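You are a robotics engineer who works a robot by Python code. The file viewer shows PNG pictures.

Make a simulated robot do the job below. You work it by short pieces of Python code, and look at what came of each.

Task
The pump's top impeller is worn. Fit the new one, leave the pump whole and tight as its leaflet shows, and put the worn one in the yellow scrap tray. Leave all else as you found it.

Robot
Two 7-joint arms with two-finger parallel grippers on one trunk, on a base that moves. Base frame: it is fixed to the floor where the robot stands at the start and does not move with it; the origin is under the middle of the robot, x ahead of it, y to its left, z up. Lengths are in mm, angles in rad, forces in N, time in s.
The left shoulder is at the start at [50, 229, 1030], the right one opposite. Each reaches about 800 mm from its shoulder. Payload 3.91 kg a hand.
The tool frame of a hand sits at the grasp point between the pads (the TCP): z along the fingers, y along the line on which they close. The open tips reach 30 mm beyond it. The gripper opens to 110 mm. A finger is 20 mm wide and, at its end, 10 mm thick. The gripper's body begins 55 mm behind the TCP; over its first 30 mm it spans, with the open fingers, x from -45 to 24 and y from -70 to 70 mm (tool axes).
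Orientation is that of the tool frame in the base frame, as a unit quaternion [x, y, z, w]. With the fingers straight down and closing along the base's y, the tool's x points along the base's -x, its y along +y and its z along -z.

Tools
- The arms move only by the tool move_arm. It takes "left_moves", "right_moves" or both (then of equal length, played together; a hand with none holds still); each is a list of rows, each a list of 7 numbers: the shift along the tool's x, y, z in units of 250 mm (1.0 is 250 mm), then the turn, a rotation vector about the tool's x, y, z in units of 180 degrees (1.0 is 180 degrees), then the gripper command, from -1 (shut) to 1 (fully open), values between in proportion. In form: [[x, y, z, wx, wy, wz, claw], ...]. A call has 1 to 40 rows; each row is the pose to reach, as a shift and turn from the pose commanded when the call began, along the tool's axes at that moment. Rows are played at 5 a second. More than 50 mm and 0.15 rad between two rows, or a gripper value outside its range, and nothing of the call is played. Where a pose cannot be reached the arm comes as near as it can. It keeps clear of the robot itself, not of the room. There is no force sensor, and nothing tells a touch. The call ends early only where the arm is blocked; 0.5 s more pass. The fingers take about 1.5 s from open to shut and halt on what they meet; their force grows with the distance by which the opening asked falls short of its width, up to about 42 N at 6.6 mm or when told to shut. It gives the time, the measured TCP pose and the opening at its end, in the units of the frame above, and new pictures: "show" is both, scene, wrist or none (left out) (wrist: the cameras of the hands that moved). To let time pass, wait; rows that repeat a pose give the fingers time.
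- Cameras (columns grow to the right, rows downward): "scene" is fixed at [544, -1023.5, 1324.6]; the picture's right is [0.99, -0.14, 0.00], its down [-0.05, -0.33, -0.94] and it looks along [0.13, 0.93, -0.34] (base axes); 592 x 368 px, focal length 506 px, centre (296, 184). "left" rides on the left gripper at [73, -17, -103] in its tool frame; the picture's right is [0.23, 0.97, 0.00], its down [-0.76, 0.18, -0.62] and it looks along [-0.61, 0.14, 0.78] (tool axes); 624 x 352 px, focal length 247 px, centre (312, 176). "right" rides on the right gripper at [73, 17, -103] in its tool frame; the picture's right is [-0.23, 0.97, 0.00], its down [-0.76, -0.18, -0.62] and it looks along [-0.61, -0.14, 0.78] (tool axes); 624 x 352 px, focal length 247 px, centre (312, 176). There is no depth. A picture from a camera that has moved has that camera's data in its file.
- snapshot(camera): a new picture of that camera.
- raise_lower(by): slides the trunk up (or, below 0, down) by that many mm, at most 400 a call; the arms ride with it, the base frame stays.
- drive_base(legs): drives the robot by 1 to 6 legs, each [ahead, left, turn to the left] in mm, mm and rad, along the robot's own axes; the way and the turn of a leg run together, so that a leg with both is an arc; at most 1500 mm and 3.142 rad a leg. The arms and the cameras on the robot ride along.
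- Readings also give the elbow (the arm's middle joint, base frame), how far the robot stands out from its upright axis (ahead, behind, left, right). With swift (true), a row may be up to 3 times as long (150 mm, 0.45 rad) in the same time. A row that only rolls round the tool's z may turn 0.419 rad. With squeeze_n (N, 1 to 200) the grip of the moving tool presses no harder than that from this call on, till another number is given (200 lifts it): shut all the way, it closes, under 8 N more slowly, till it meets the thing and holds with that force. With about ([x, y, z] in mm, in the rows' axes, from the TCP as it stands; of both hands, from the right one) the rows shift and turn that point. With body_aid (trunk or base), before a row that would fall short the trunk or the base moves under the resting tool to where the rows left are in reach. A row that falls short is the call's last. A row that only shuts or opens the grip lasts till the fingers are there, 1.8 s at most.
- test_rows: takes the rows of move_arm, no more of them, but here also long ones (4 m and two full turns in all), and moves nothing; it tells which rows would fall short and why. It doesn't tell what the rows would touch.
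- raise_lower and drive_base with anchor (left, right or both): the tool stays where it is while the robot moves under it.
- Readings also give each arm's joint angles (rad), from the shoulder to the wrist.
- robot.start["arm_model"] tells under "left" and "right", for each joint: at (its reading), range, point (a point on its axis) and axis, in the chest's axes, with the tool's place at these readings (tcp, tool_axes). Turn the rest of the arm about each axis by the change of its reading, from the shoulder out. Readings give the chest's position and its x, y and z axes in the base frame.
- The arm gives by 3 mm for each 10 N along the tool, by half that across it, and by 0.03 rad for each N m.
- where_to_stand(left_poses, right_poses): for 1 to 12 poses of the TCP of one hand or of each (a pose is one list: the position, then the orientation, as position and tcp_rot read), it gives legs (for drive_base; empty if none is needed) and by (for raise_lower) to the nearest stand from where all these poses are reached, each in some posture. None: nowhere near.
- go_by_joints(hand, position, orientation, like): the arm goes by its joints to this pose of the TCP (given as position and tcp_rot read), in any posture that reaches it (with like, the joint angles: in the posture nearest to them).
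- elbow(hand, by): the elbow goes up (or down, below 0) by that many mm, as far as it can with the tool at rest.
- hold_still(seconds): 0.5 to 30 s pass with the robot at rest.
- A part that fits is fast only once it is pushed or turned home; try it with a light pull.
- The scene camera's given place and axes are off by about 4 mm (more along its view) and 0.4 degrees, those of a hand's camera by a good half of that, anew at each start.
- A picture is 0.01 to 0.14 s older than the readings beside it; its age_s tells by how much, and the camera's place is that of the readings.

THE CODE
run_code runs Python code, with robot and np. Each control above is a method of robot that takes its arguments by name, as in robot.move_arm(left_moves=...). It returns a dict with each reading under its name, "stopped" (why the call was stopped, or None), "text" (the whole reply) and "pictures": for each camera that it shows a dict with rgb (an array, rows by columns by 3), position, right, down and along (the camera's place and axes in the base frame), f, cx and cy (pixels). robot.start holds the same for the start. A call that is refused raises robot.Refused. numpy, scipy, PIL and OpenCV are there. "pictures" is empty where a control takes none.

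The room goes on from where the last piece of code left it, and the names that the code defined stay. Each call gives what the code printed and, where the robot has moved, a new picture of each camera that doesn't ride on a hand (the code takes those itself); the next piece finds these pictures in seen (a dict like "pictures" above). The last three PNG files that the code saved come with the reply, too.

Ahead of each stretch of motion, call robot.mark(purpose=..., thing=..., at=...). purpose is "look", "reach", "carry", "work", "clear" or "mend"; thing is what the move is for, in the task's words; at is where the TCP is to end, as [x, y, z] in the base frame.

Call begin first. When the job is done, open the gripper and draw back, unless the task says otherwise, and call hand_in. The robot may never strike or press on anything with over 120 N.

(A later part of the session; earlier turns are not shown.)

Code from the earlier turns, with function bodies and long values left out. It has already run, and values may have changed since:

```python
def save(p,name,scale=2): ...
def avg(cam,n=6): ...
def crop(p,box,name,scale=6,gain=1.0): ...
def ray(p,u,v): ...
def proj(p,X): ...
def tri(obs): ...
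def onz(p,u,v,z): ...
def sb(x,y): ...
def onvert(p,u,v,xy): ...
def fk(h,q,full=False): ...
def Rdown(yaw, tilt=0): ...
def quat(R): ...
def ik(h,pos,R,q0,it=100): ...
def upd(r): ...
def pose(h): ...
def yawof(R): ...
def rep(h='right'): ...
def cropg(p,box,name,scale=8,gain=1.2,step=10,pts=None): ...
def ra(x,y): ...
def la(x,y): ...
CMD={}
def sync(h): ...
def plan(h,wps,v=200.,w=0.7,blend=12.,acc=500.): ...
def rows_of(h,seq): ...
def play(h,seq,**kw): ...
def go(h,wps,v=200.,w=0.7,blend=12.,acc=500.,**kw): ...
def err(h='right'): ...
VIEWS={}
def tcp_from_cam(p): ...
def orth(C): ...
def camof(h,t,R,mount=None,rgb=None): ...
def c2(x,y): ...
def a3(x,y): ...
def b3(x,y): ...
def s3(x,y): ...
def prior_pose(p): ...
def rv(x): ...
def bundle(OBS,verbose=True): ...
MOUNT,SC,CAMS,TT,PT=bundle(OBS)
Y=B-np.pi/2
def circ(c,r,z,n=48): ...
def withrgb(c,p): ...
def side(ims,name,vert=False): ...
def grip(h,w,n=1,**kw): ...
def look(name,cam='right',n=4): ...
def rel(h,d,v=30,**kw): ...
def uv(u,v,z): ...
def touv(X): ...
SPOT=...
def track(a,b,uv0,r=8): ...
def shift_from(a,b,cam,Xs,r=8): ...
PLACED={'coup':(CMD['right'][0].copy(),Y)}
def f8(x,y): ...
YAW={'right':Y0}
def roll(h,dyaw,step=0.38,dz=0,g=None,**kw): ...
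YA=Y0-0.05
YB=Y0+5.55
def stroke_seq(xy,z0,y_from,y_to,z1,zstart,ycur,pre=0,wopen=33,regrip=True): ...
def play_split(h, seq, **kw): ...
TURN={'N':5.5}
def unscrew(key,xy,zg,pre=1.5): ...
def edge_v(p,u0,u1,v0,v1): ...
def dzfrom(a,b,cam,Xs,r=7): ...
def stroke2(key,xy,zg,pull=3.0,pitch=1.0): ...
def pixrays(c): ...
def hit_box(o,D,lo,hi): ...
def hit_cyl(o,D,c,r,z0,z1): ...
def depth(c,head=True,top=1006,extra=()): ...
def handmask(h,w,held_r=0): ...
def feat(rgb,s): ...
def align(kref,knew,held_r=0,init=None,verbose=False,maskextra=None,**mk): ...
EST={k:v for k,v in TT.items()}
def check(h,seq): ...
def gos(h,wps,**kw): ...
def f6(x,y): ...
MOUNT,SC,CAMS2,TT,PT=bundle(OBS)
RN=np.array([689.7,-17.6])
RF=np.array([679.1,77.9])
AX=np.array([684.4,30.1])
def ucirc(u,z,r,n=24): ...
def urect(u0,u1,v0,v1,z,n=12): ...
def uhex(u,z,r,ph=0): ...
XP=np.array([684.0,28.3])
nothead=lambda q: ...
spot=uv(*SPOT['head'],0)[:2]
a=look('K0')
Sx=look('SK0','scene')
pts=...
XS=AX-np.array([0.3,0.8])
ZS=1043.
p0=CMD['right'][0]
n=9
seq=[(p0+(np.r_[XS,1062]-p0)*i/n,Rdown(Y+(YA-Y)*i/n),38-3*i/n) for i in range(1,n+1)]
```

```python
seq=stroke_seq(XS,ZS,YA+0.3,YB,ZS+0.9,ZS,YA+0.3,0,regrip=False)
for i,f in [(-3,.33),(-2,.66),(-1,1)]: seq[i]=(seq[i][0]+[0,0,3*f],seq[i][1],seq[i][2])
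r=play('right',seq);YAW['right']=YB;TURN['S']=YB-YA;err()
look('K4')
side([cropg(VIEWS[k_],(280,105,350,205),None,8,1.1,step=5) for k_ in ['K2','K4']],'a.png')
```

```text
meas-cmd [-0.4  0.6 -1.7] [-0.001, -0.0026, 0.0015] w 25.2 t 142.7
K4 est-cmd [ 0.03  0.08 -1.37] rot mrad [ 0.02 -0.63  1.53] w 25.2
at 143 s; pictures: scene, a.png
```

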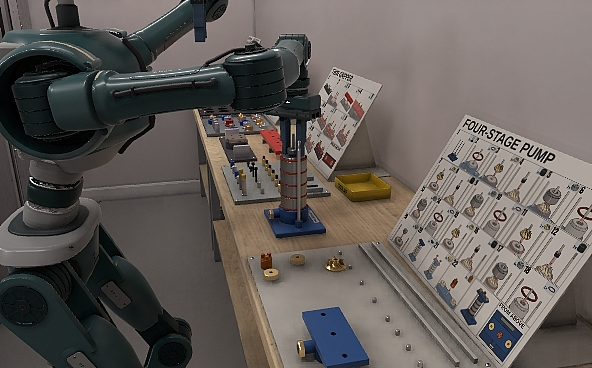

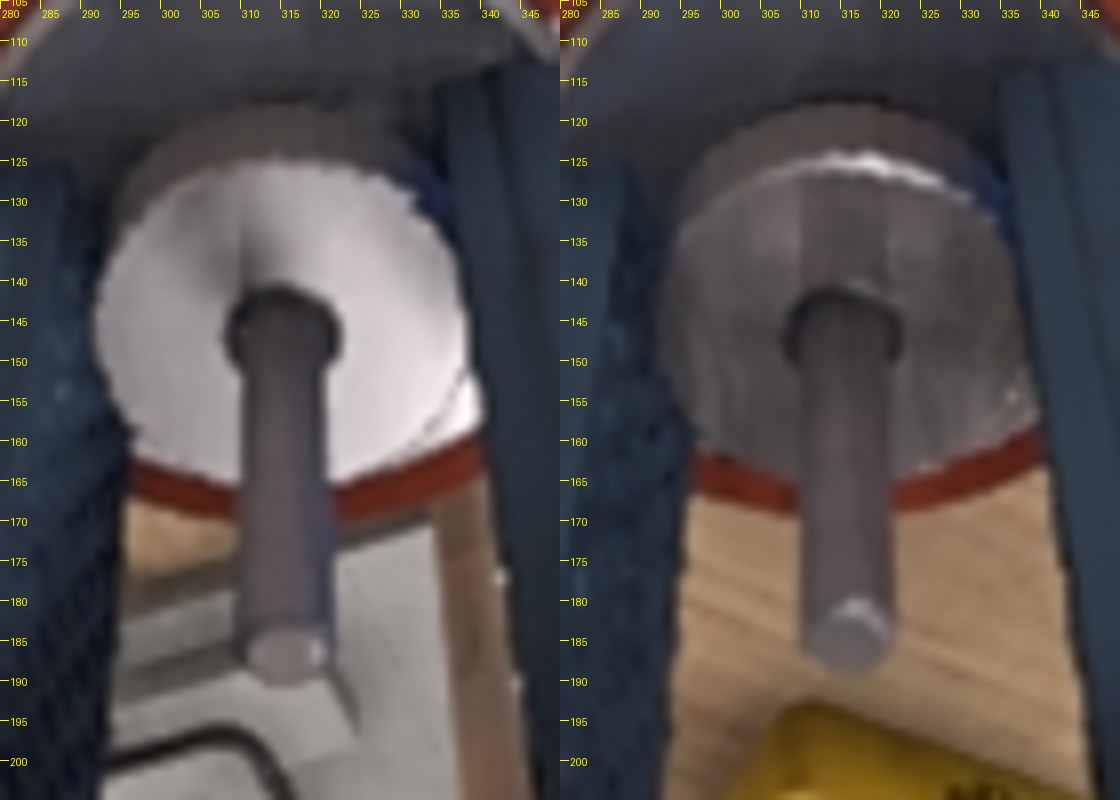

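```python
def tip_edge(p,v0=170,v1=194,u0=314,u1=319):
    g=p['rgb'][v0:v1,u0:u1].astype(float);g=(g[...,0]-g[...,2]).mean(1)
    d=np.diff(g);i=np.argmax(d);lo,hi=max(i-2,0),min(i+3,len(d));w=np.clip(d[lo:hi],0,None)
    return v0+1+(w*np.arange(lo,hi)).sum()/w.sum()
e4=tip_edge(VIEWS['K4']);print(e4)
ks=['K4']
for i in range(5,10):
    r=stroke2('S',XS,ZS+0.3,pull=3,pitch=0.9)
    if r['stopped']:break
    k='K%d'%i;p=look(k);ks.append(k);e=tip_edge(p)
    rise=0.9+(e4-e)/1.45;lag=CMD['right'][0][2]-ZS-rise
    print('turns %.2f'%(TURN['S']/2/np.pi),'edge %.2f hand rise %.2f lag %.2f'%(e,rise,lag))
    if lag<1.3:break
side([cropg(VIEWS[k_],(290,110,340,200),None,6,1.2,step=5) for k_ in ks],'a.png')
```

```text
188.8132530120482
K5 est-cmd [ 0.47  0.34 -1.54] rot mrad [0.88 0.53 3.63] w 23.8
turns 1.78 edge 185.69 hand rise 3.05 lag 2.15
K6 est-cmd [-0.33  0.63 -1.93] rot mrad [-0.74  0.41  4.6 ] w 23.8
turns 2.67 edge 185.77 hand rise 3.00 lag 3.01
K7 est-cmd [-0.52  0.33 -1.8 ] rot mrad [-0.92  0.37 -1.42] w 23.8
turns 3.57 edge 184.70 hand rise 3.73 lag 3.08
K8 est-cmd [-0.02  0.08  0.58] rot mrad [2.69 1.03 2.87] w 23.8
turns 4.46 edge 179.79 hand rise 7.12 lag 0.49
at 172 s; pictures: scene, a.png
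```

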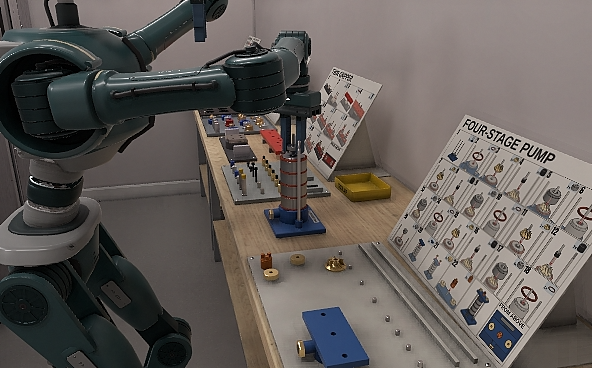

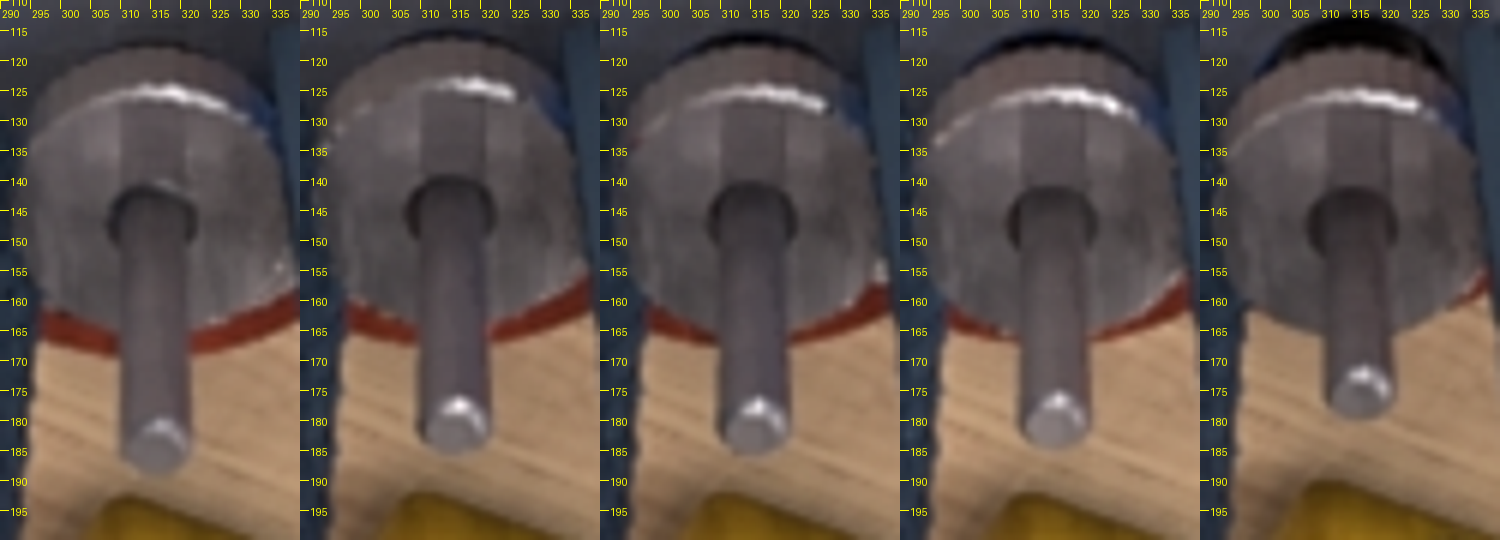

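```python
spot=uv(*SPOT['seal'],0)[:2]
robot.mark(purpose='carry',thing="shaft nut",at=[*spot,890])
gos('right',[((*XS,1106),YB)],v=45);err()
a=look('K9');Sx=look('SK9','scene')
pts=np.r_[circ(AX,13.7,1086),circ(AX,13.7,1078),circ(AX,7,1072)]
side([cropg(a,(260,30,380,190),None,6,1.2),cropg(Sx,(275,105,312,170),None,15,1.4,pts=proj(SC,pts))],'a.png')
```

```text
meas-cmd [-0.8 -1.  -0.9] [0.0073, 0.0033, 0.0015] w 23.8 t 173.6
K9 est-cmd [-0.14 -0.5  -0.62] rot mrad [3.82 1.88 1.21] w 23.8
at 174 s; pictures: scene, a.png
```

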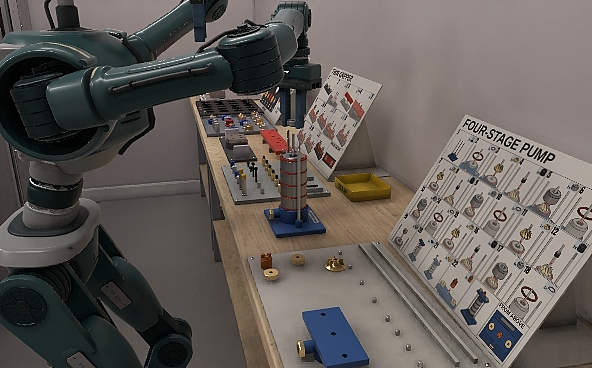

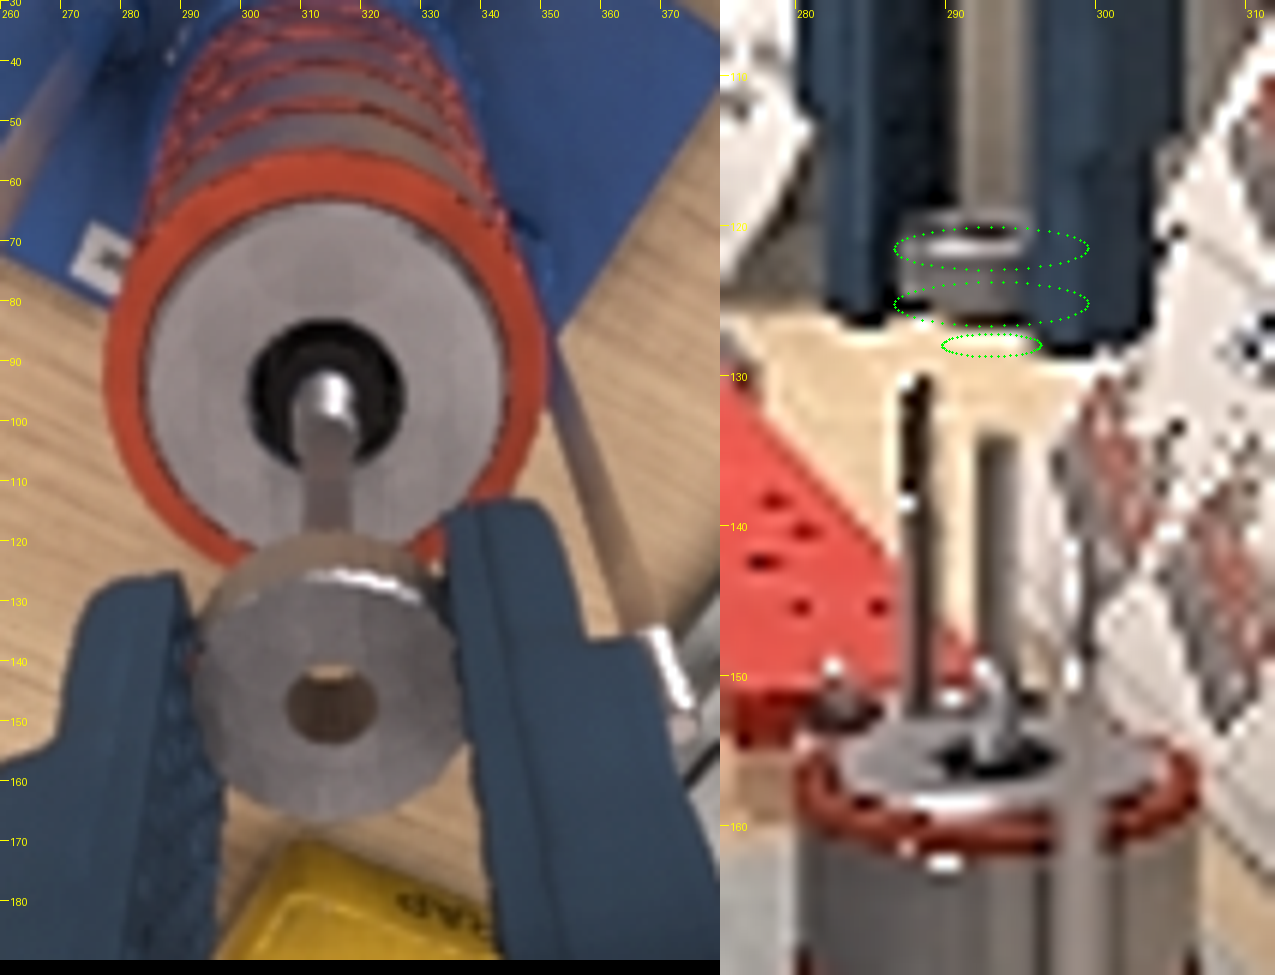

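```python
gos('right',[((*XS,1112),YB),(uv(-25,-170,1112),-0.1),((*spot,1010),-0.9),((*spot,897),Y)],v=170,w=0.72,blend=12);err()
look('K10');S10=look('SK10','scene')
gos('right',[((*spot,886.7),Y)],v=20);err()
look('K11');EST['K10']=VIEWS['K10']['est']
side([cropg(VIEWS[k_],(200,0,450,220),None,3,1.2) for k_ in ['K10','K11']]+[cropg(S10,(280,240,325,290),None,12,1.3)],'a.png')
```

```text
meas-cmd [ 0.73  2.02 -1.7 ] [0.0, 0.0, 0.0009] w 23.8 t 177.8
K10 est-cmd [ 0.21  1.13 -0.32] rot mrad [0.23 0.3  0.79] w 23.8
  meas-cmd [-0.27 -0.18  0.5 ] [0.0002, -0.0028, 0.0009] w 23.8 t 178.6
K11 est-cmd [ 0.12 -0.07  0.68] rot mrad [ 0.32 -1.14  1.01] w 23.8
at 179 s; pictures: scene
```

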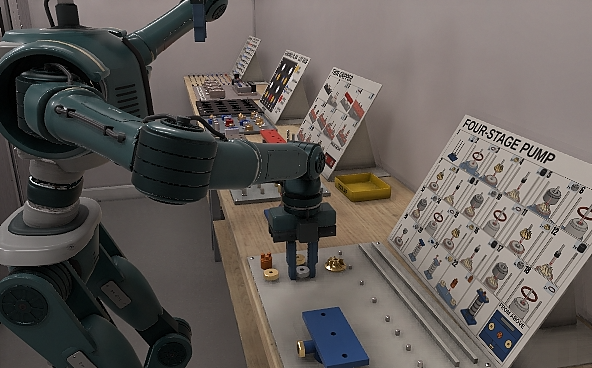

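```python
PLACED['seal']=(CMD['right'][0].copy(),Y)
robot.mark(purpose='clear',thing="shaft nut",at=[*spot,930])
grip('right',36);look('K12')
side([cropg(VIEWS[k_],(240,0,400,200),None,4,1.2) for k_ in ['K10','K11','K12']],'a1.png')
pts=np.r_[circ(AX,29,1007.5),circ(AX,29,1004.5),circ(AX,24,1007.5),circ(AX,23.5,1010),circ(AX,10,1010)]
side([cropg(VIEWS['K9'],(270,45,360,135),None,9,1.2,pts=proj(CAMS['K9'],pts)),cropg(VIEWS['K2'],(260,70,370,180),None,8,1.2,pts=proj(CAMS['K2'],pts))],'b.png')
```

```text
K12 est-cmd [1.12 0.65 0.89] rot mrad [ 0.54 -2.94  0.32] w 35.5
at 179 s; pictures: scene, a1.png, b.png
```

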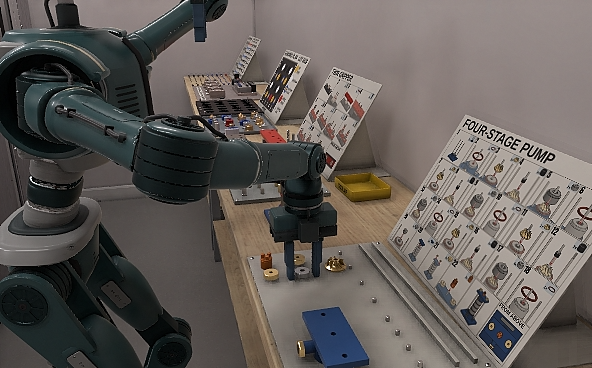

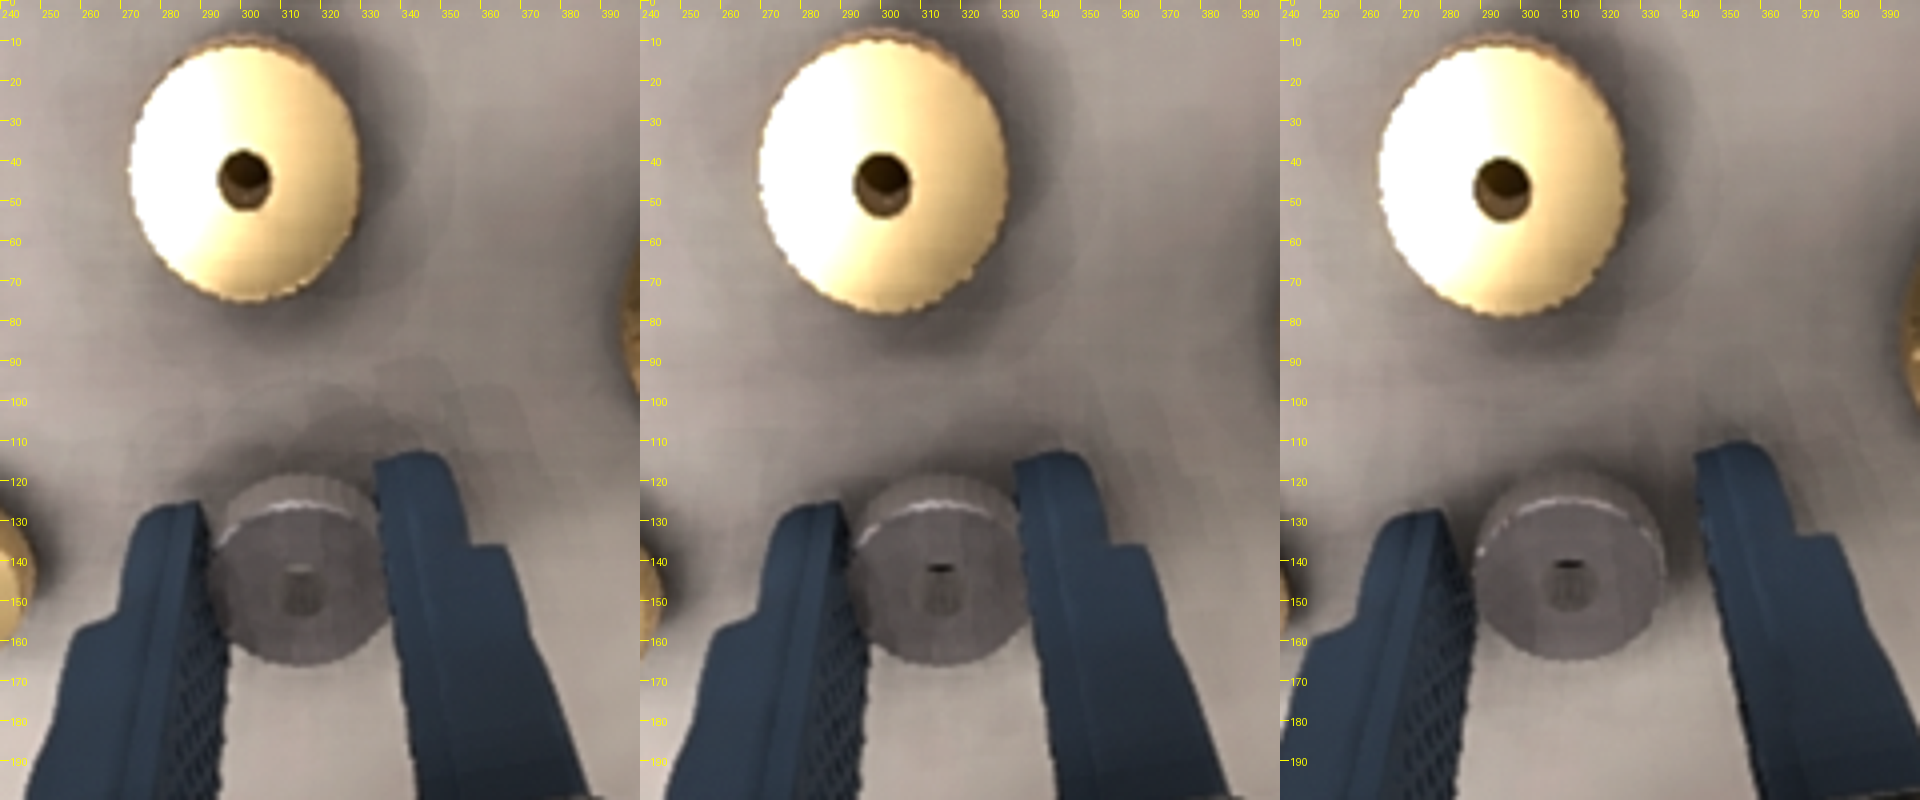

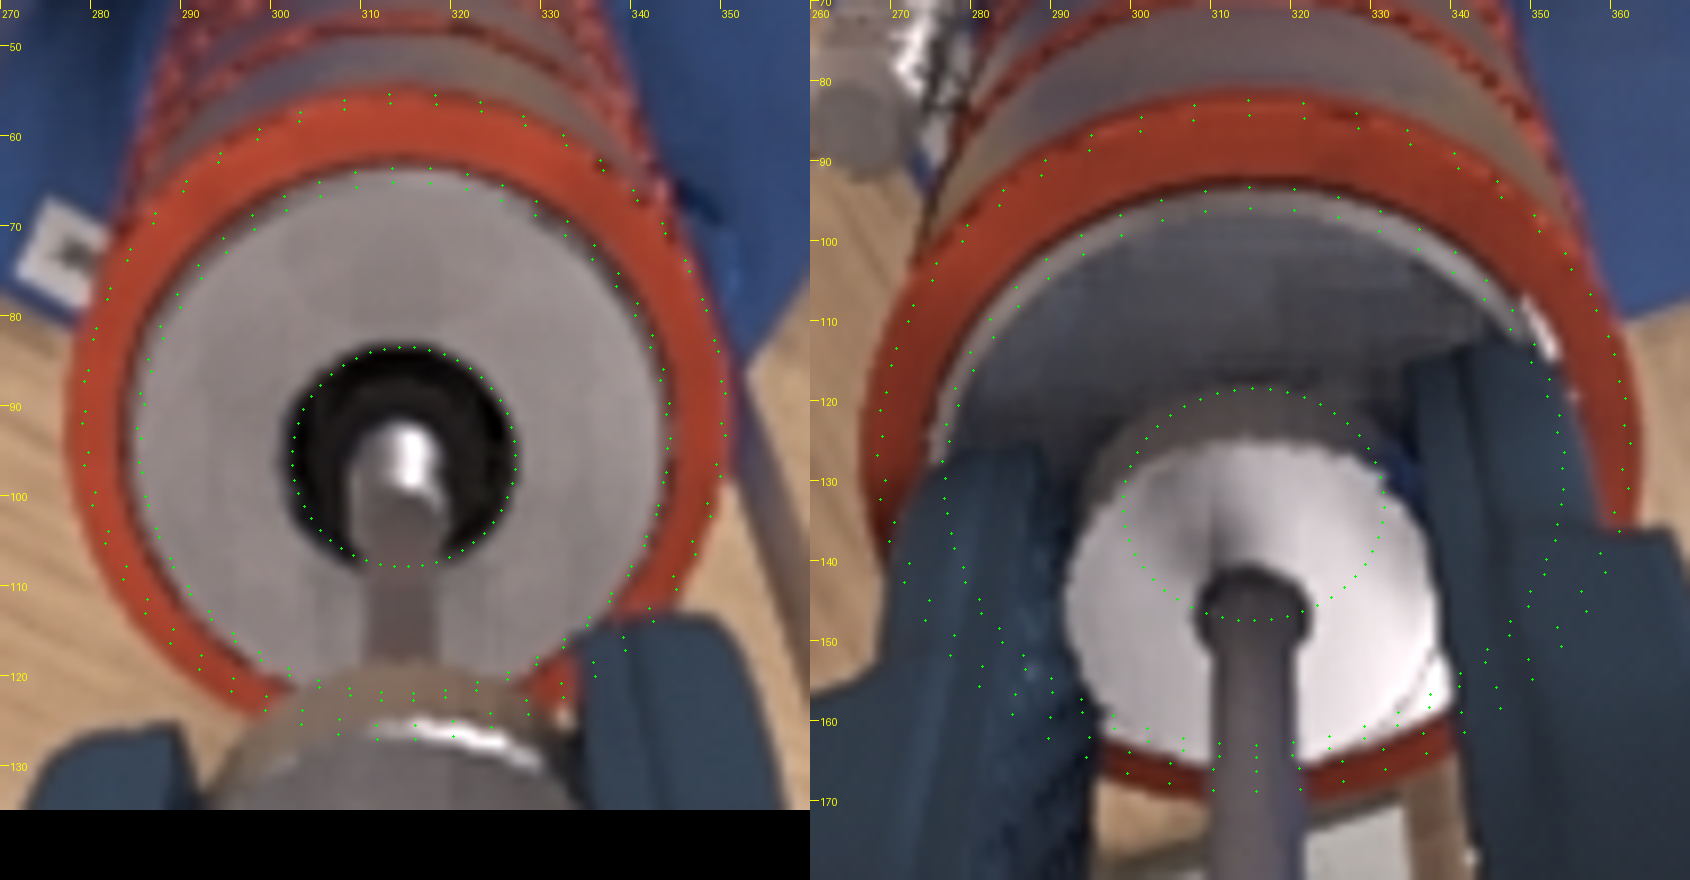

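```python
robot.mark(purpose='reach',thing="top stage casing",at=[*AX,1016])
XP=np.array([683.9,28.9])
gos('right',[((*spot,950),Y,38),(uv(-35,-200,1085),Y,55),(uv(0,-50,1120),Y,68),((*XP,1098),Y,68)],v=200,blend=14);err()
a=look('C0')
align('H0','C0',maskextra=lambda q:(q[...,2]<865)&(q[...,1]>-140))
pts=np.r_[circ(AX,29.7,1007.5),circ(AX,24,1010),circ(AX,2,1059,12),circ(RF,2,1055,12),circ(RN,2,1055,12)]
cropg(a,(240,10,390,200),'a.png',7,1.2,pts=proj(CAMS['C0'],pts))
```

```text
meas-cmd [-1.3  1.9  2.3] [0.0043, -0.0012, -0.0005] w 68.0 t 182.3
C0 est-cmd [-0.87  1.15  1.37] rot mrad [ 3.56 -0.9   0.17] w 68.0
C0 vs H0 shift [-1.53  0.55  1.35] | pos [ 682.48   31.06 1099.9 ] -cmd [-1.42  2.16  1.9 ] rot-cmd [ 4.35  1.61 -0.74] rms 0.053
at 182 s; pictures: scene, a.png
```

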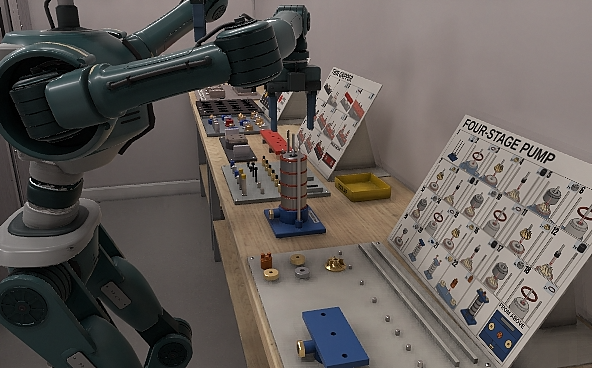

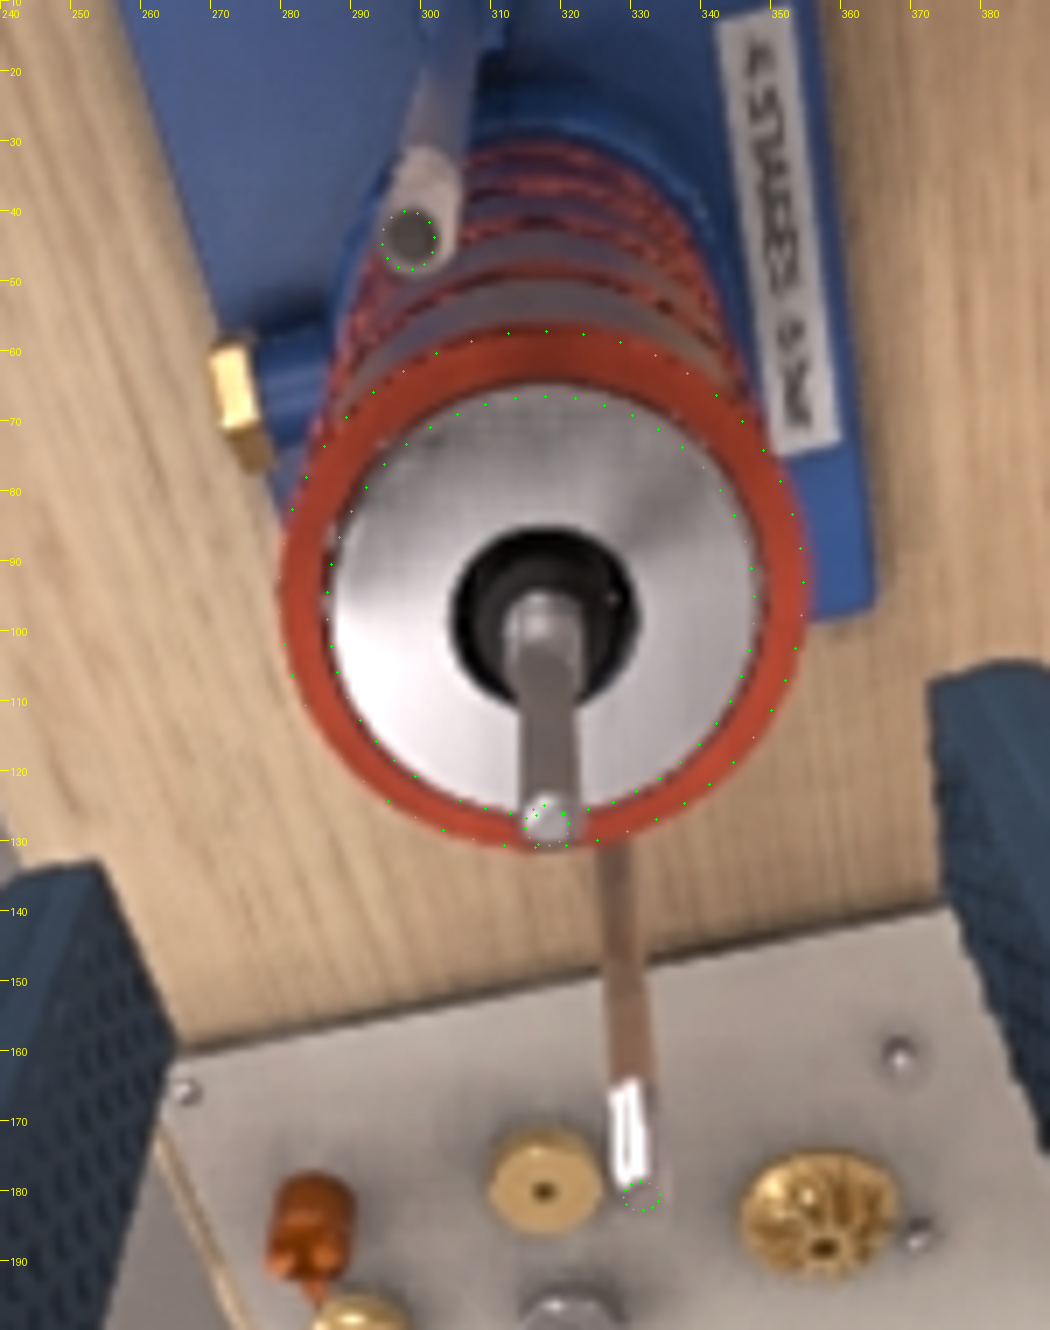

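```python
XP=np.array([684.9,28.5])
gos('right',[((*XP,1080),Y,68),((*XP,1016),Y,68)],v=70,blend=4);err()
a=look('C1');Sx=look('SC1','scene')
pts=np.r_[circ(AX,30,1007.5),circ(AX,24,1010),circ(AX,2,1059,12),circ(RF,2,1055,12),circ(AX,30,979.5)]
side([cropg(a,(230,20,410,220),None,5,1.2,pts=proj(CAMS['C1'],pts)),cropg(Sx,(265,120,320,190),None,14,1.4)],'a.png')
```

```text
meas-cmd [-0.4  0.9  0.2] [0.0056, 0.0003, -0.0005] w 68.0 t 184.2
C1 est-cmd [-0.14  0.73  0.58] rot mrad [ 3.88 -0.01 -0.21] w 68.0
at 184 s; pictures: scene, a.png
```

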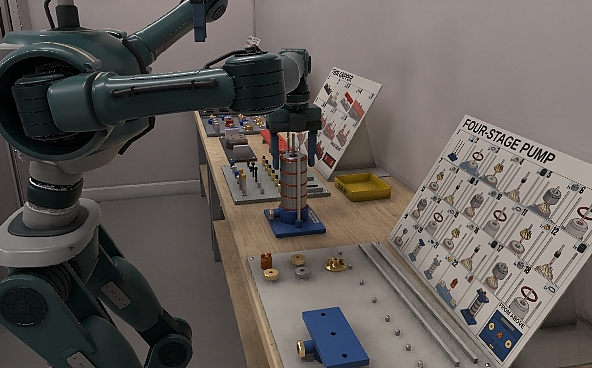

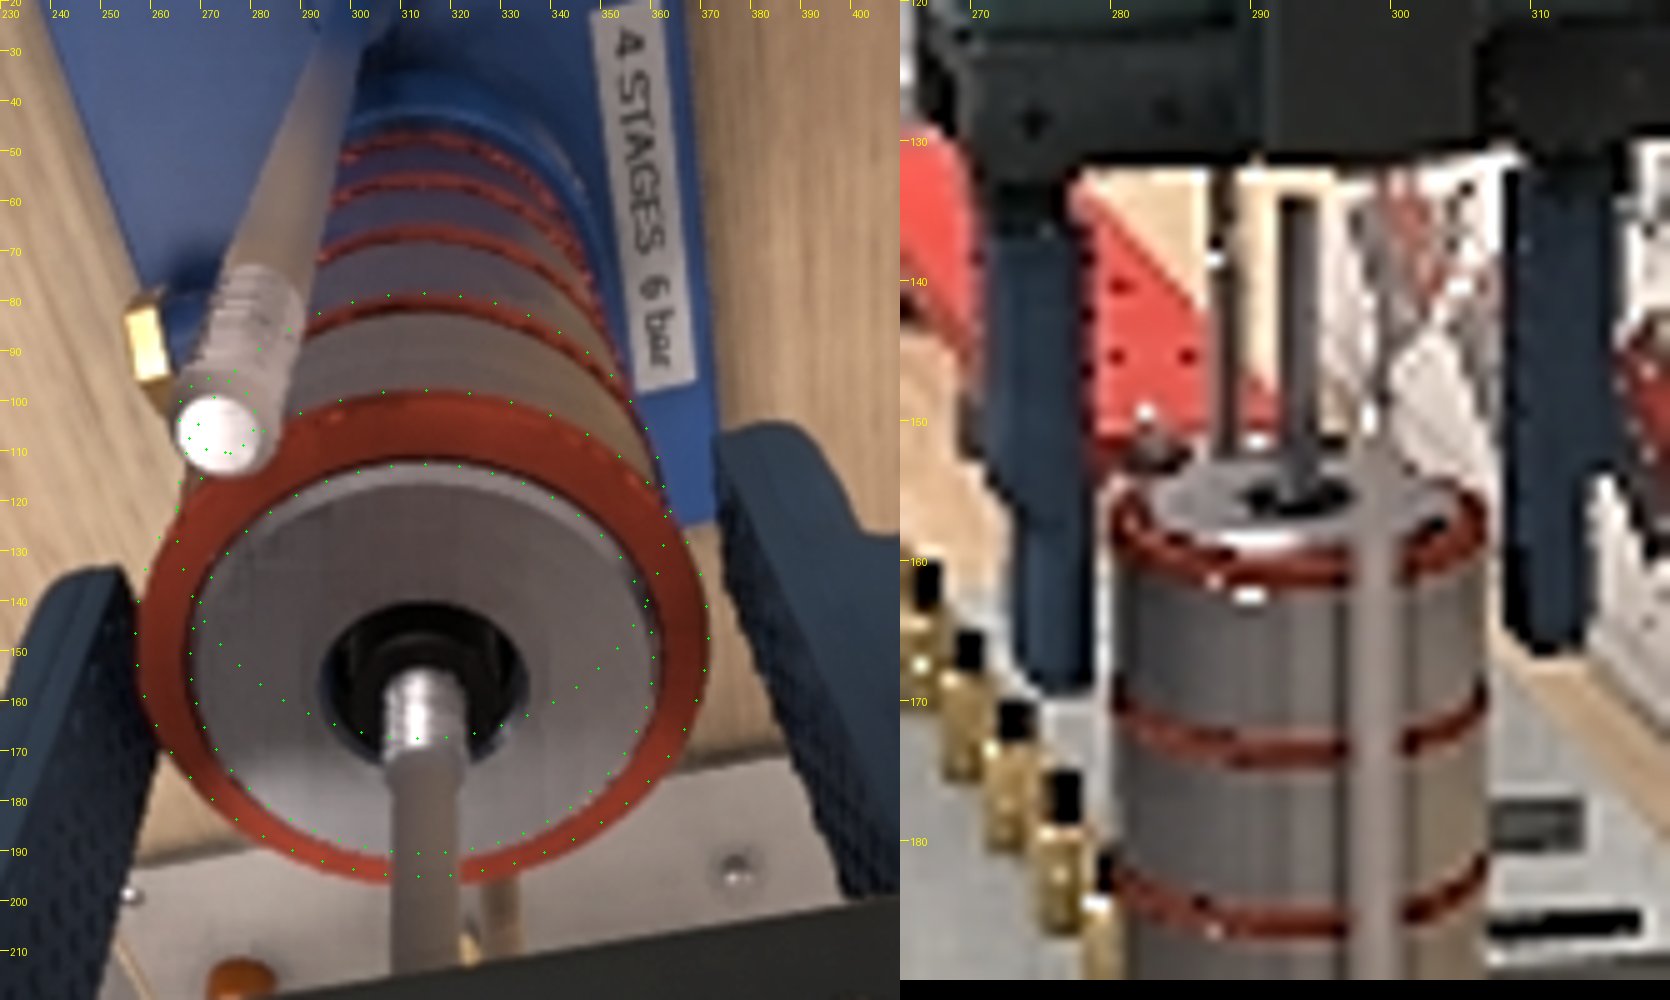

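```python
grip('right',0);err();look('C2')
robot.mark(purpose='work',thing="top stage casing",at=[*AX,1105])
gos('right',[((*XP,1025),Y)],v=15);err()
look('C3');Sx=look('SC3','scene')
side([cropg(VIEWS[k_],(240,40,400,220),None,4,1.2) for k_ in ['C2','C3']]+[cropg(Sx,(270,135,316,190),None,14,1.4)],'a.png')
```

```text
meas-cmd [-0.6  0.9  0. ] [0.0056, 0.0003, -0.0005] w 58.8 t 185.3
C2 est-cmd [-0.24  0.75  0.48] rot mrad [ 3.98  0.01 -0.15] w 58.8
  meas-cmd [-1.4  1.5  1.5] [0.0043, -0.0012, -0.0005] w 58.8 t 186.4
C3 est-cmd [-0.31  0.64  0.9 ] rot mrad [ 3.15 -1.02 -0.15] w 58.8
at 186 s; pictures: scene, a.png
```

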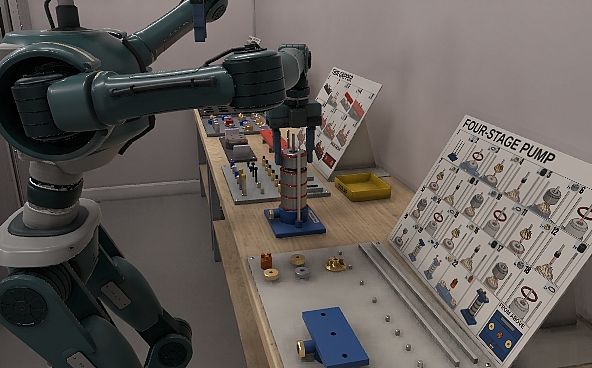

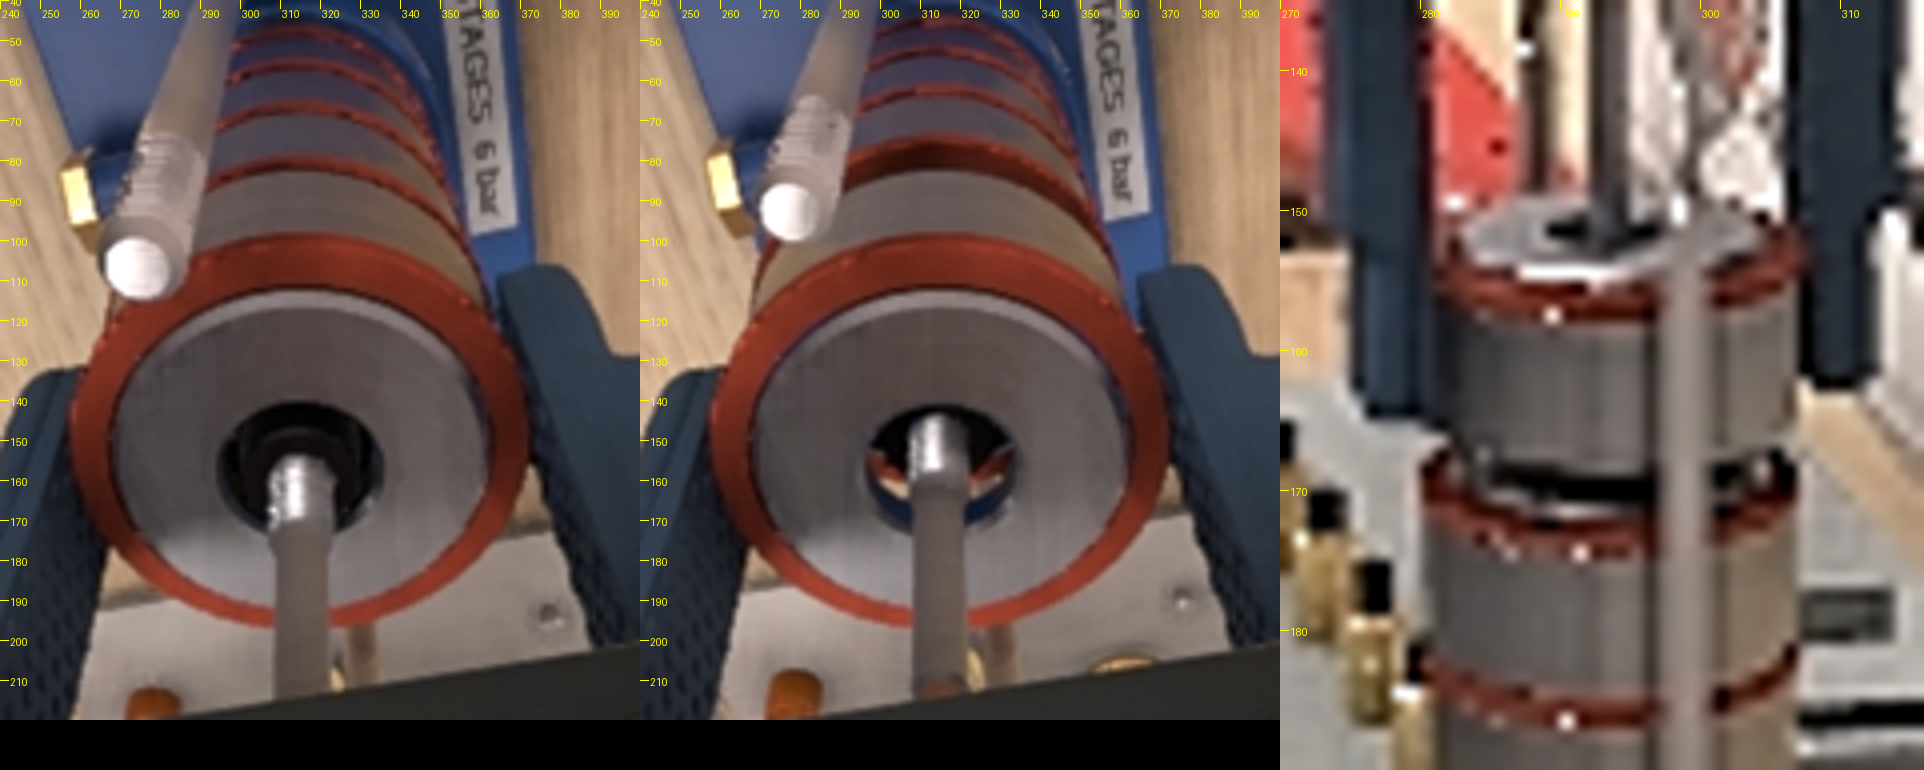

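```python
SPOT['casing']=(-70,-320);spot=uv(*SPOT['casing'],0)[:2]
robot.mark(purpose='carry',thing="top stage casing",at=[*spot,894])
gos('right',[((*XP,1107),Y)],v=55);err()
look('C4');Sx=look('SC4','scene')
side([cropg(VIEWS[k_],(240,20,400,220),None,4,1.2) for k_ in ['C4']]+[cropg(Sx,(270,105,316,190),None,12,1.4)],'a.png')
print(track(VIEWS['C2'],VIEWS['C4'],[(314,113),(262,150),(366,150)])-[(314,113),(262,150),(366,150)])
```

```text
meas-cmd [ 1.4 -1.8  0.2] [0.0056, 0.0003, -0.0005] w 58.8 t 188.5
C4 est-cmd [ 0.89 -0.95  0.6 ] rot mrad [3.72 0.18 0.41] w 58.8
[[-42.85  69.45]
 [ -0.44   1.2 ]
 [ -0.01  -0.04]]
at 189 s; pictures: scene, a.png
```

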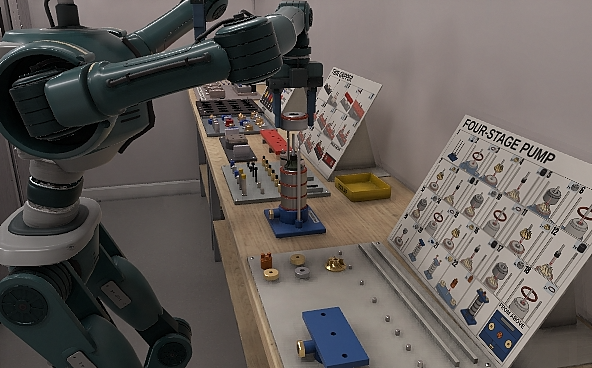

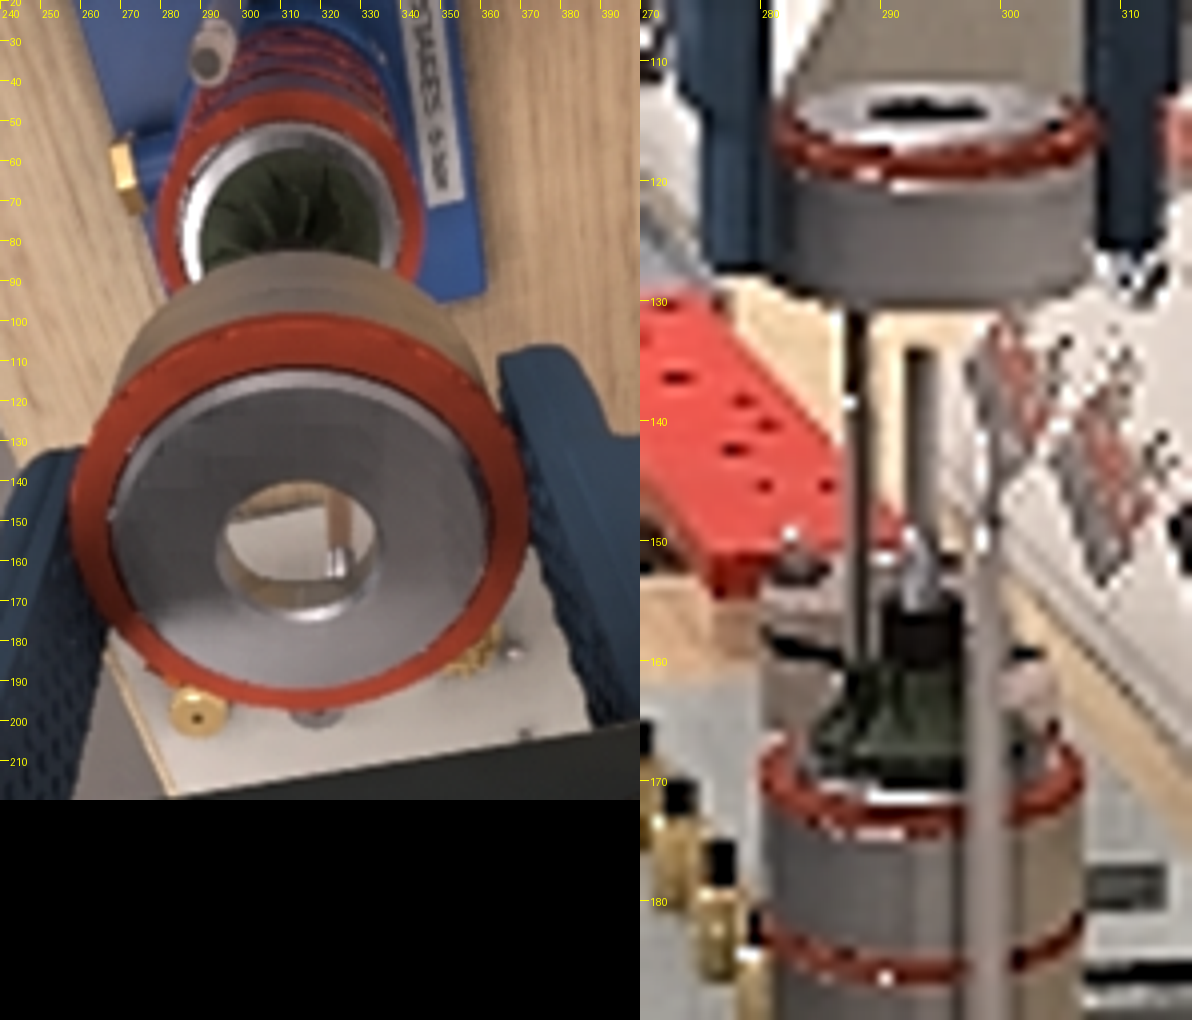

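```python
gos('right',[(uv(-10,-110,1116),Y),((*spot,990),Y),((*spot,904),Y)],v=180,acc=350,blend=22);err()
look('C5')
gos('right',[((*spot,893.2),Y)],v=20);err()
look('C6');PLACED['casing']=(CMD['right'][0].copy(),Y)
robot.mark(purpose='clear',thing="top stage casing",at=[*spot,940])
grip('right',68);look('C7')
side([cropg(VIEWS[k_],(240,0,400,220),None,4,1.2) for k_ in ['C5','C6','C7']],'a.png')
```

```text
meas-cmd [-1.9   0.78  0.1 ] [0.0058, -0.0025, -0.0005] w 58.8 t 192.0
C5 est-cmd [-0.91  0.73  0.12] rot mrad [ 3.96 -0.92 -0.19] w 58.8
  meas-cmd [-1.2   0.58 -0.5 ] [0.0056, 0.0003, -0.0005] w 58.8 t 192.8
C6 est-cmd [-0.45  0.11 -0.34] rot mrad [5.09 0.11 0.19] w 58.8
C7 est-cmd [-0.34  0.12 -0.24] rot mrad [5.58 0.4  0.16] w 67.9
at 193 s; pictures: scene, a.png
```

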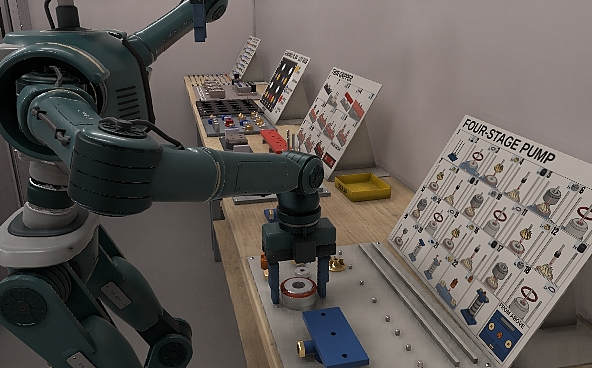

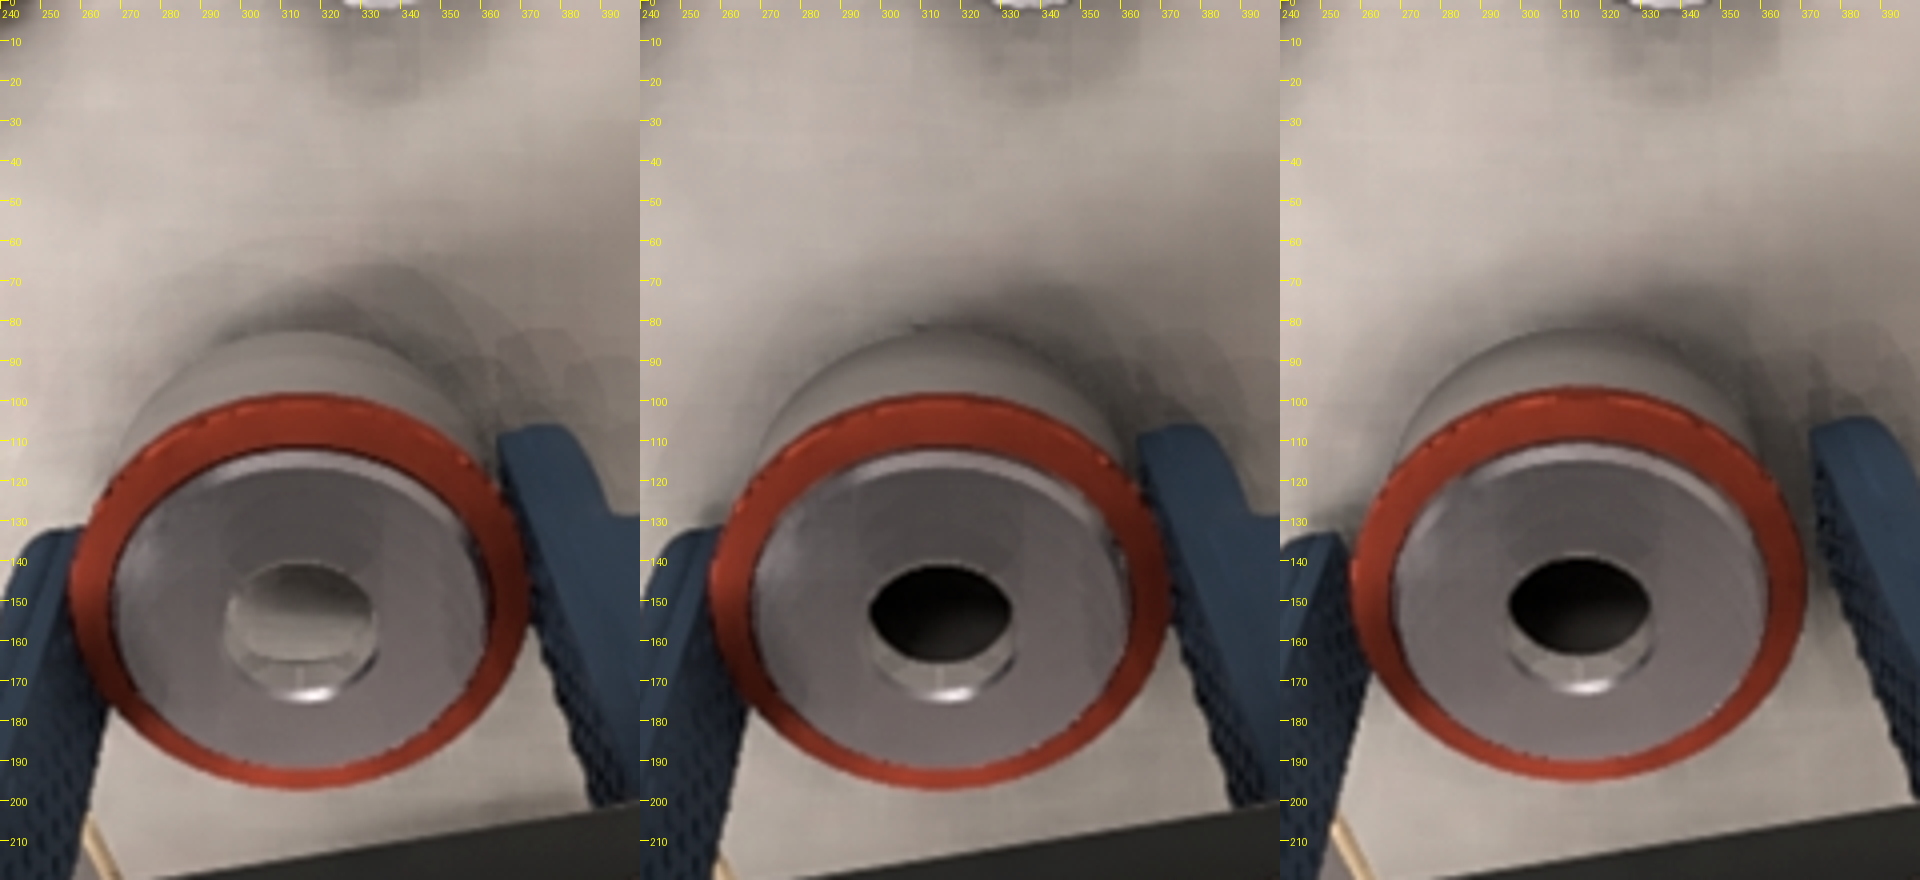

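```python
robot.mark(purpose='reach',thing="spacer on the shaft",at=[*AX,1029])
XP=np.array([684.2,28.9])
gos('right',[((*spot,950),Y,68),(uv(-35,-200,1090),Y,45),(uv(0,-50,1120),Y,30),((*XP,1075),Y,28)],v=200,blend=12);err()
a=look('P0');Sx=look('SP0','scene')
align('H0','P0',maskextra=lambda q:(q[...,2]<865)&(q[...,1]>-140))
pts=np.r_[circ(AX,30,979),circ(AX,21,983),circ(AX,14,997),circ(AX,7.5,1008,24),circ(AX,7.5,997,24),circ(AX,2,1059,12),circ(RF,2,1055,12)]
side([cropg(a,(260,30,370,170),None,7,1.6,pts=proj(CAMS['P0'],pts)),cropg(Sx,(275,140,312,182),None,24,1.6,pts=proj(SC,pts))],'a.png')
```

```text
meas-cmd [-1.9  0.8 -0.4] [-0.0015, 0.0013, -0.0033] w 28.2 t 196.6
P0 est-cmd [-1.16  0.06  0.03] rot mrad [-0.32  0.84 -2.54] w 28.2
P0 vs H0 shift [ -0.61  -1.76 -23.31] | pos [ 683.4    28.75 1075.25] -cmd [-0.8  -0.15  0.25] rot-cmd [ 0.16  3.77 -2.11] rms 0.045
at 197 s; pictures: scene, a.png
```

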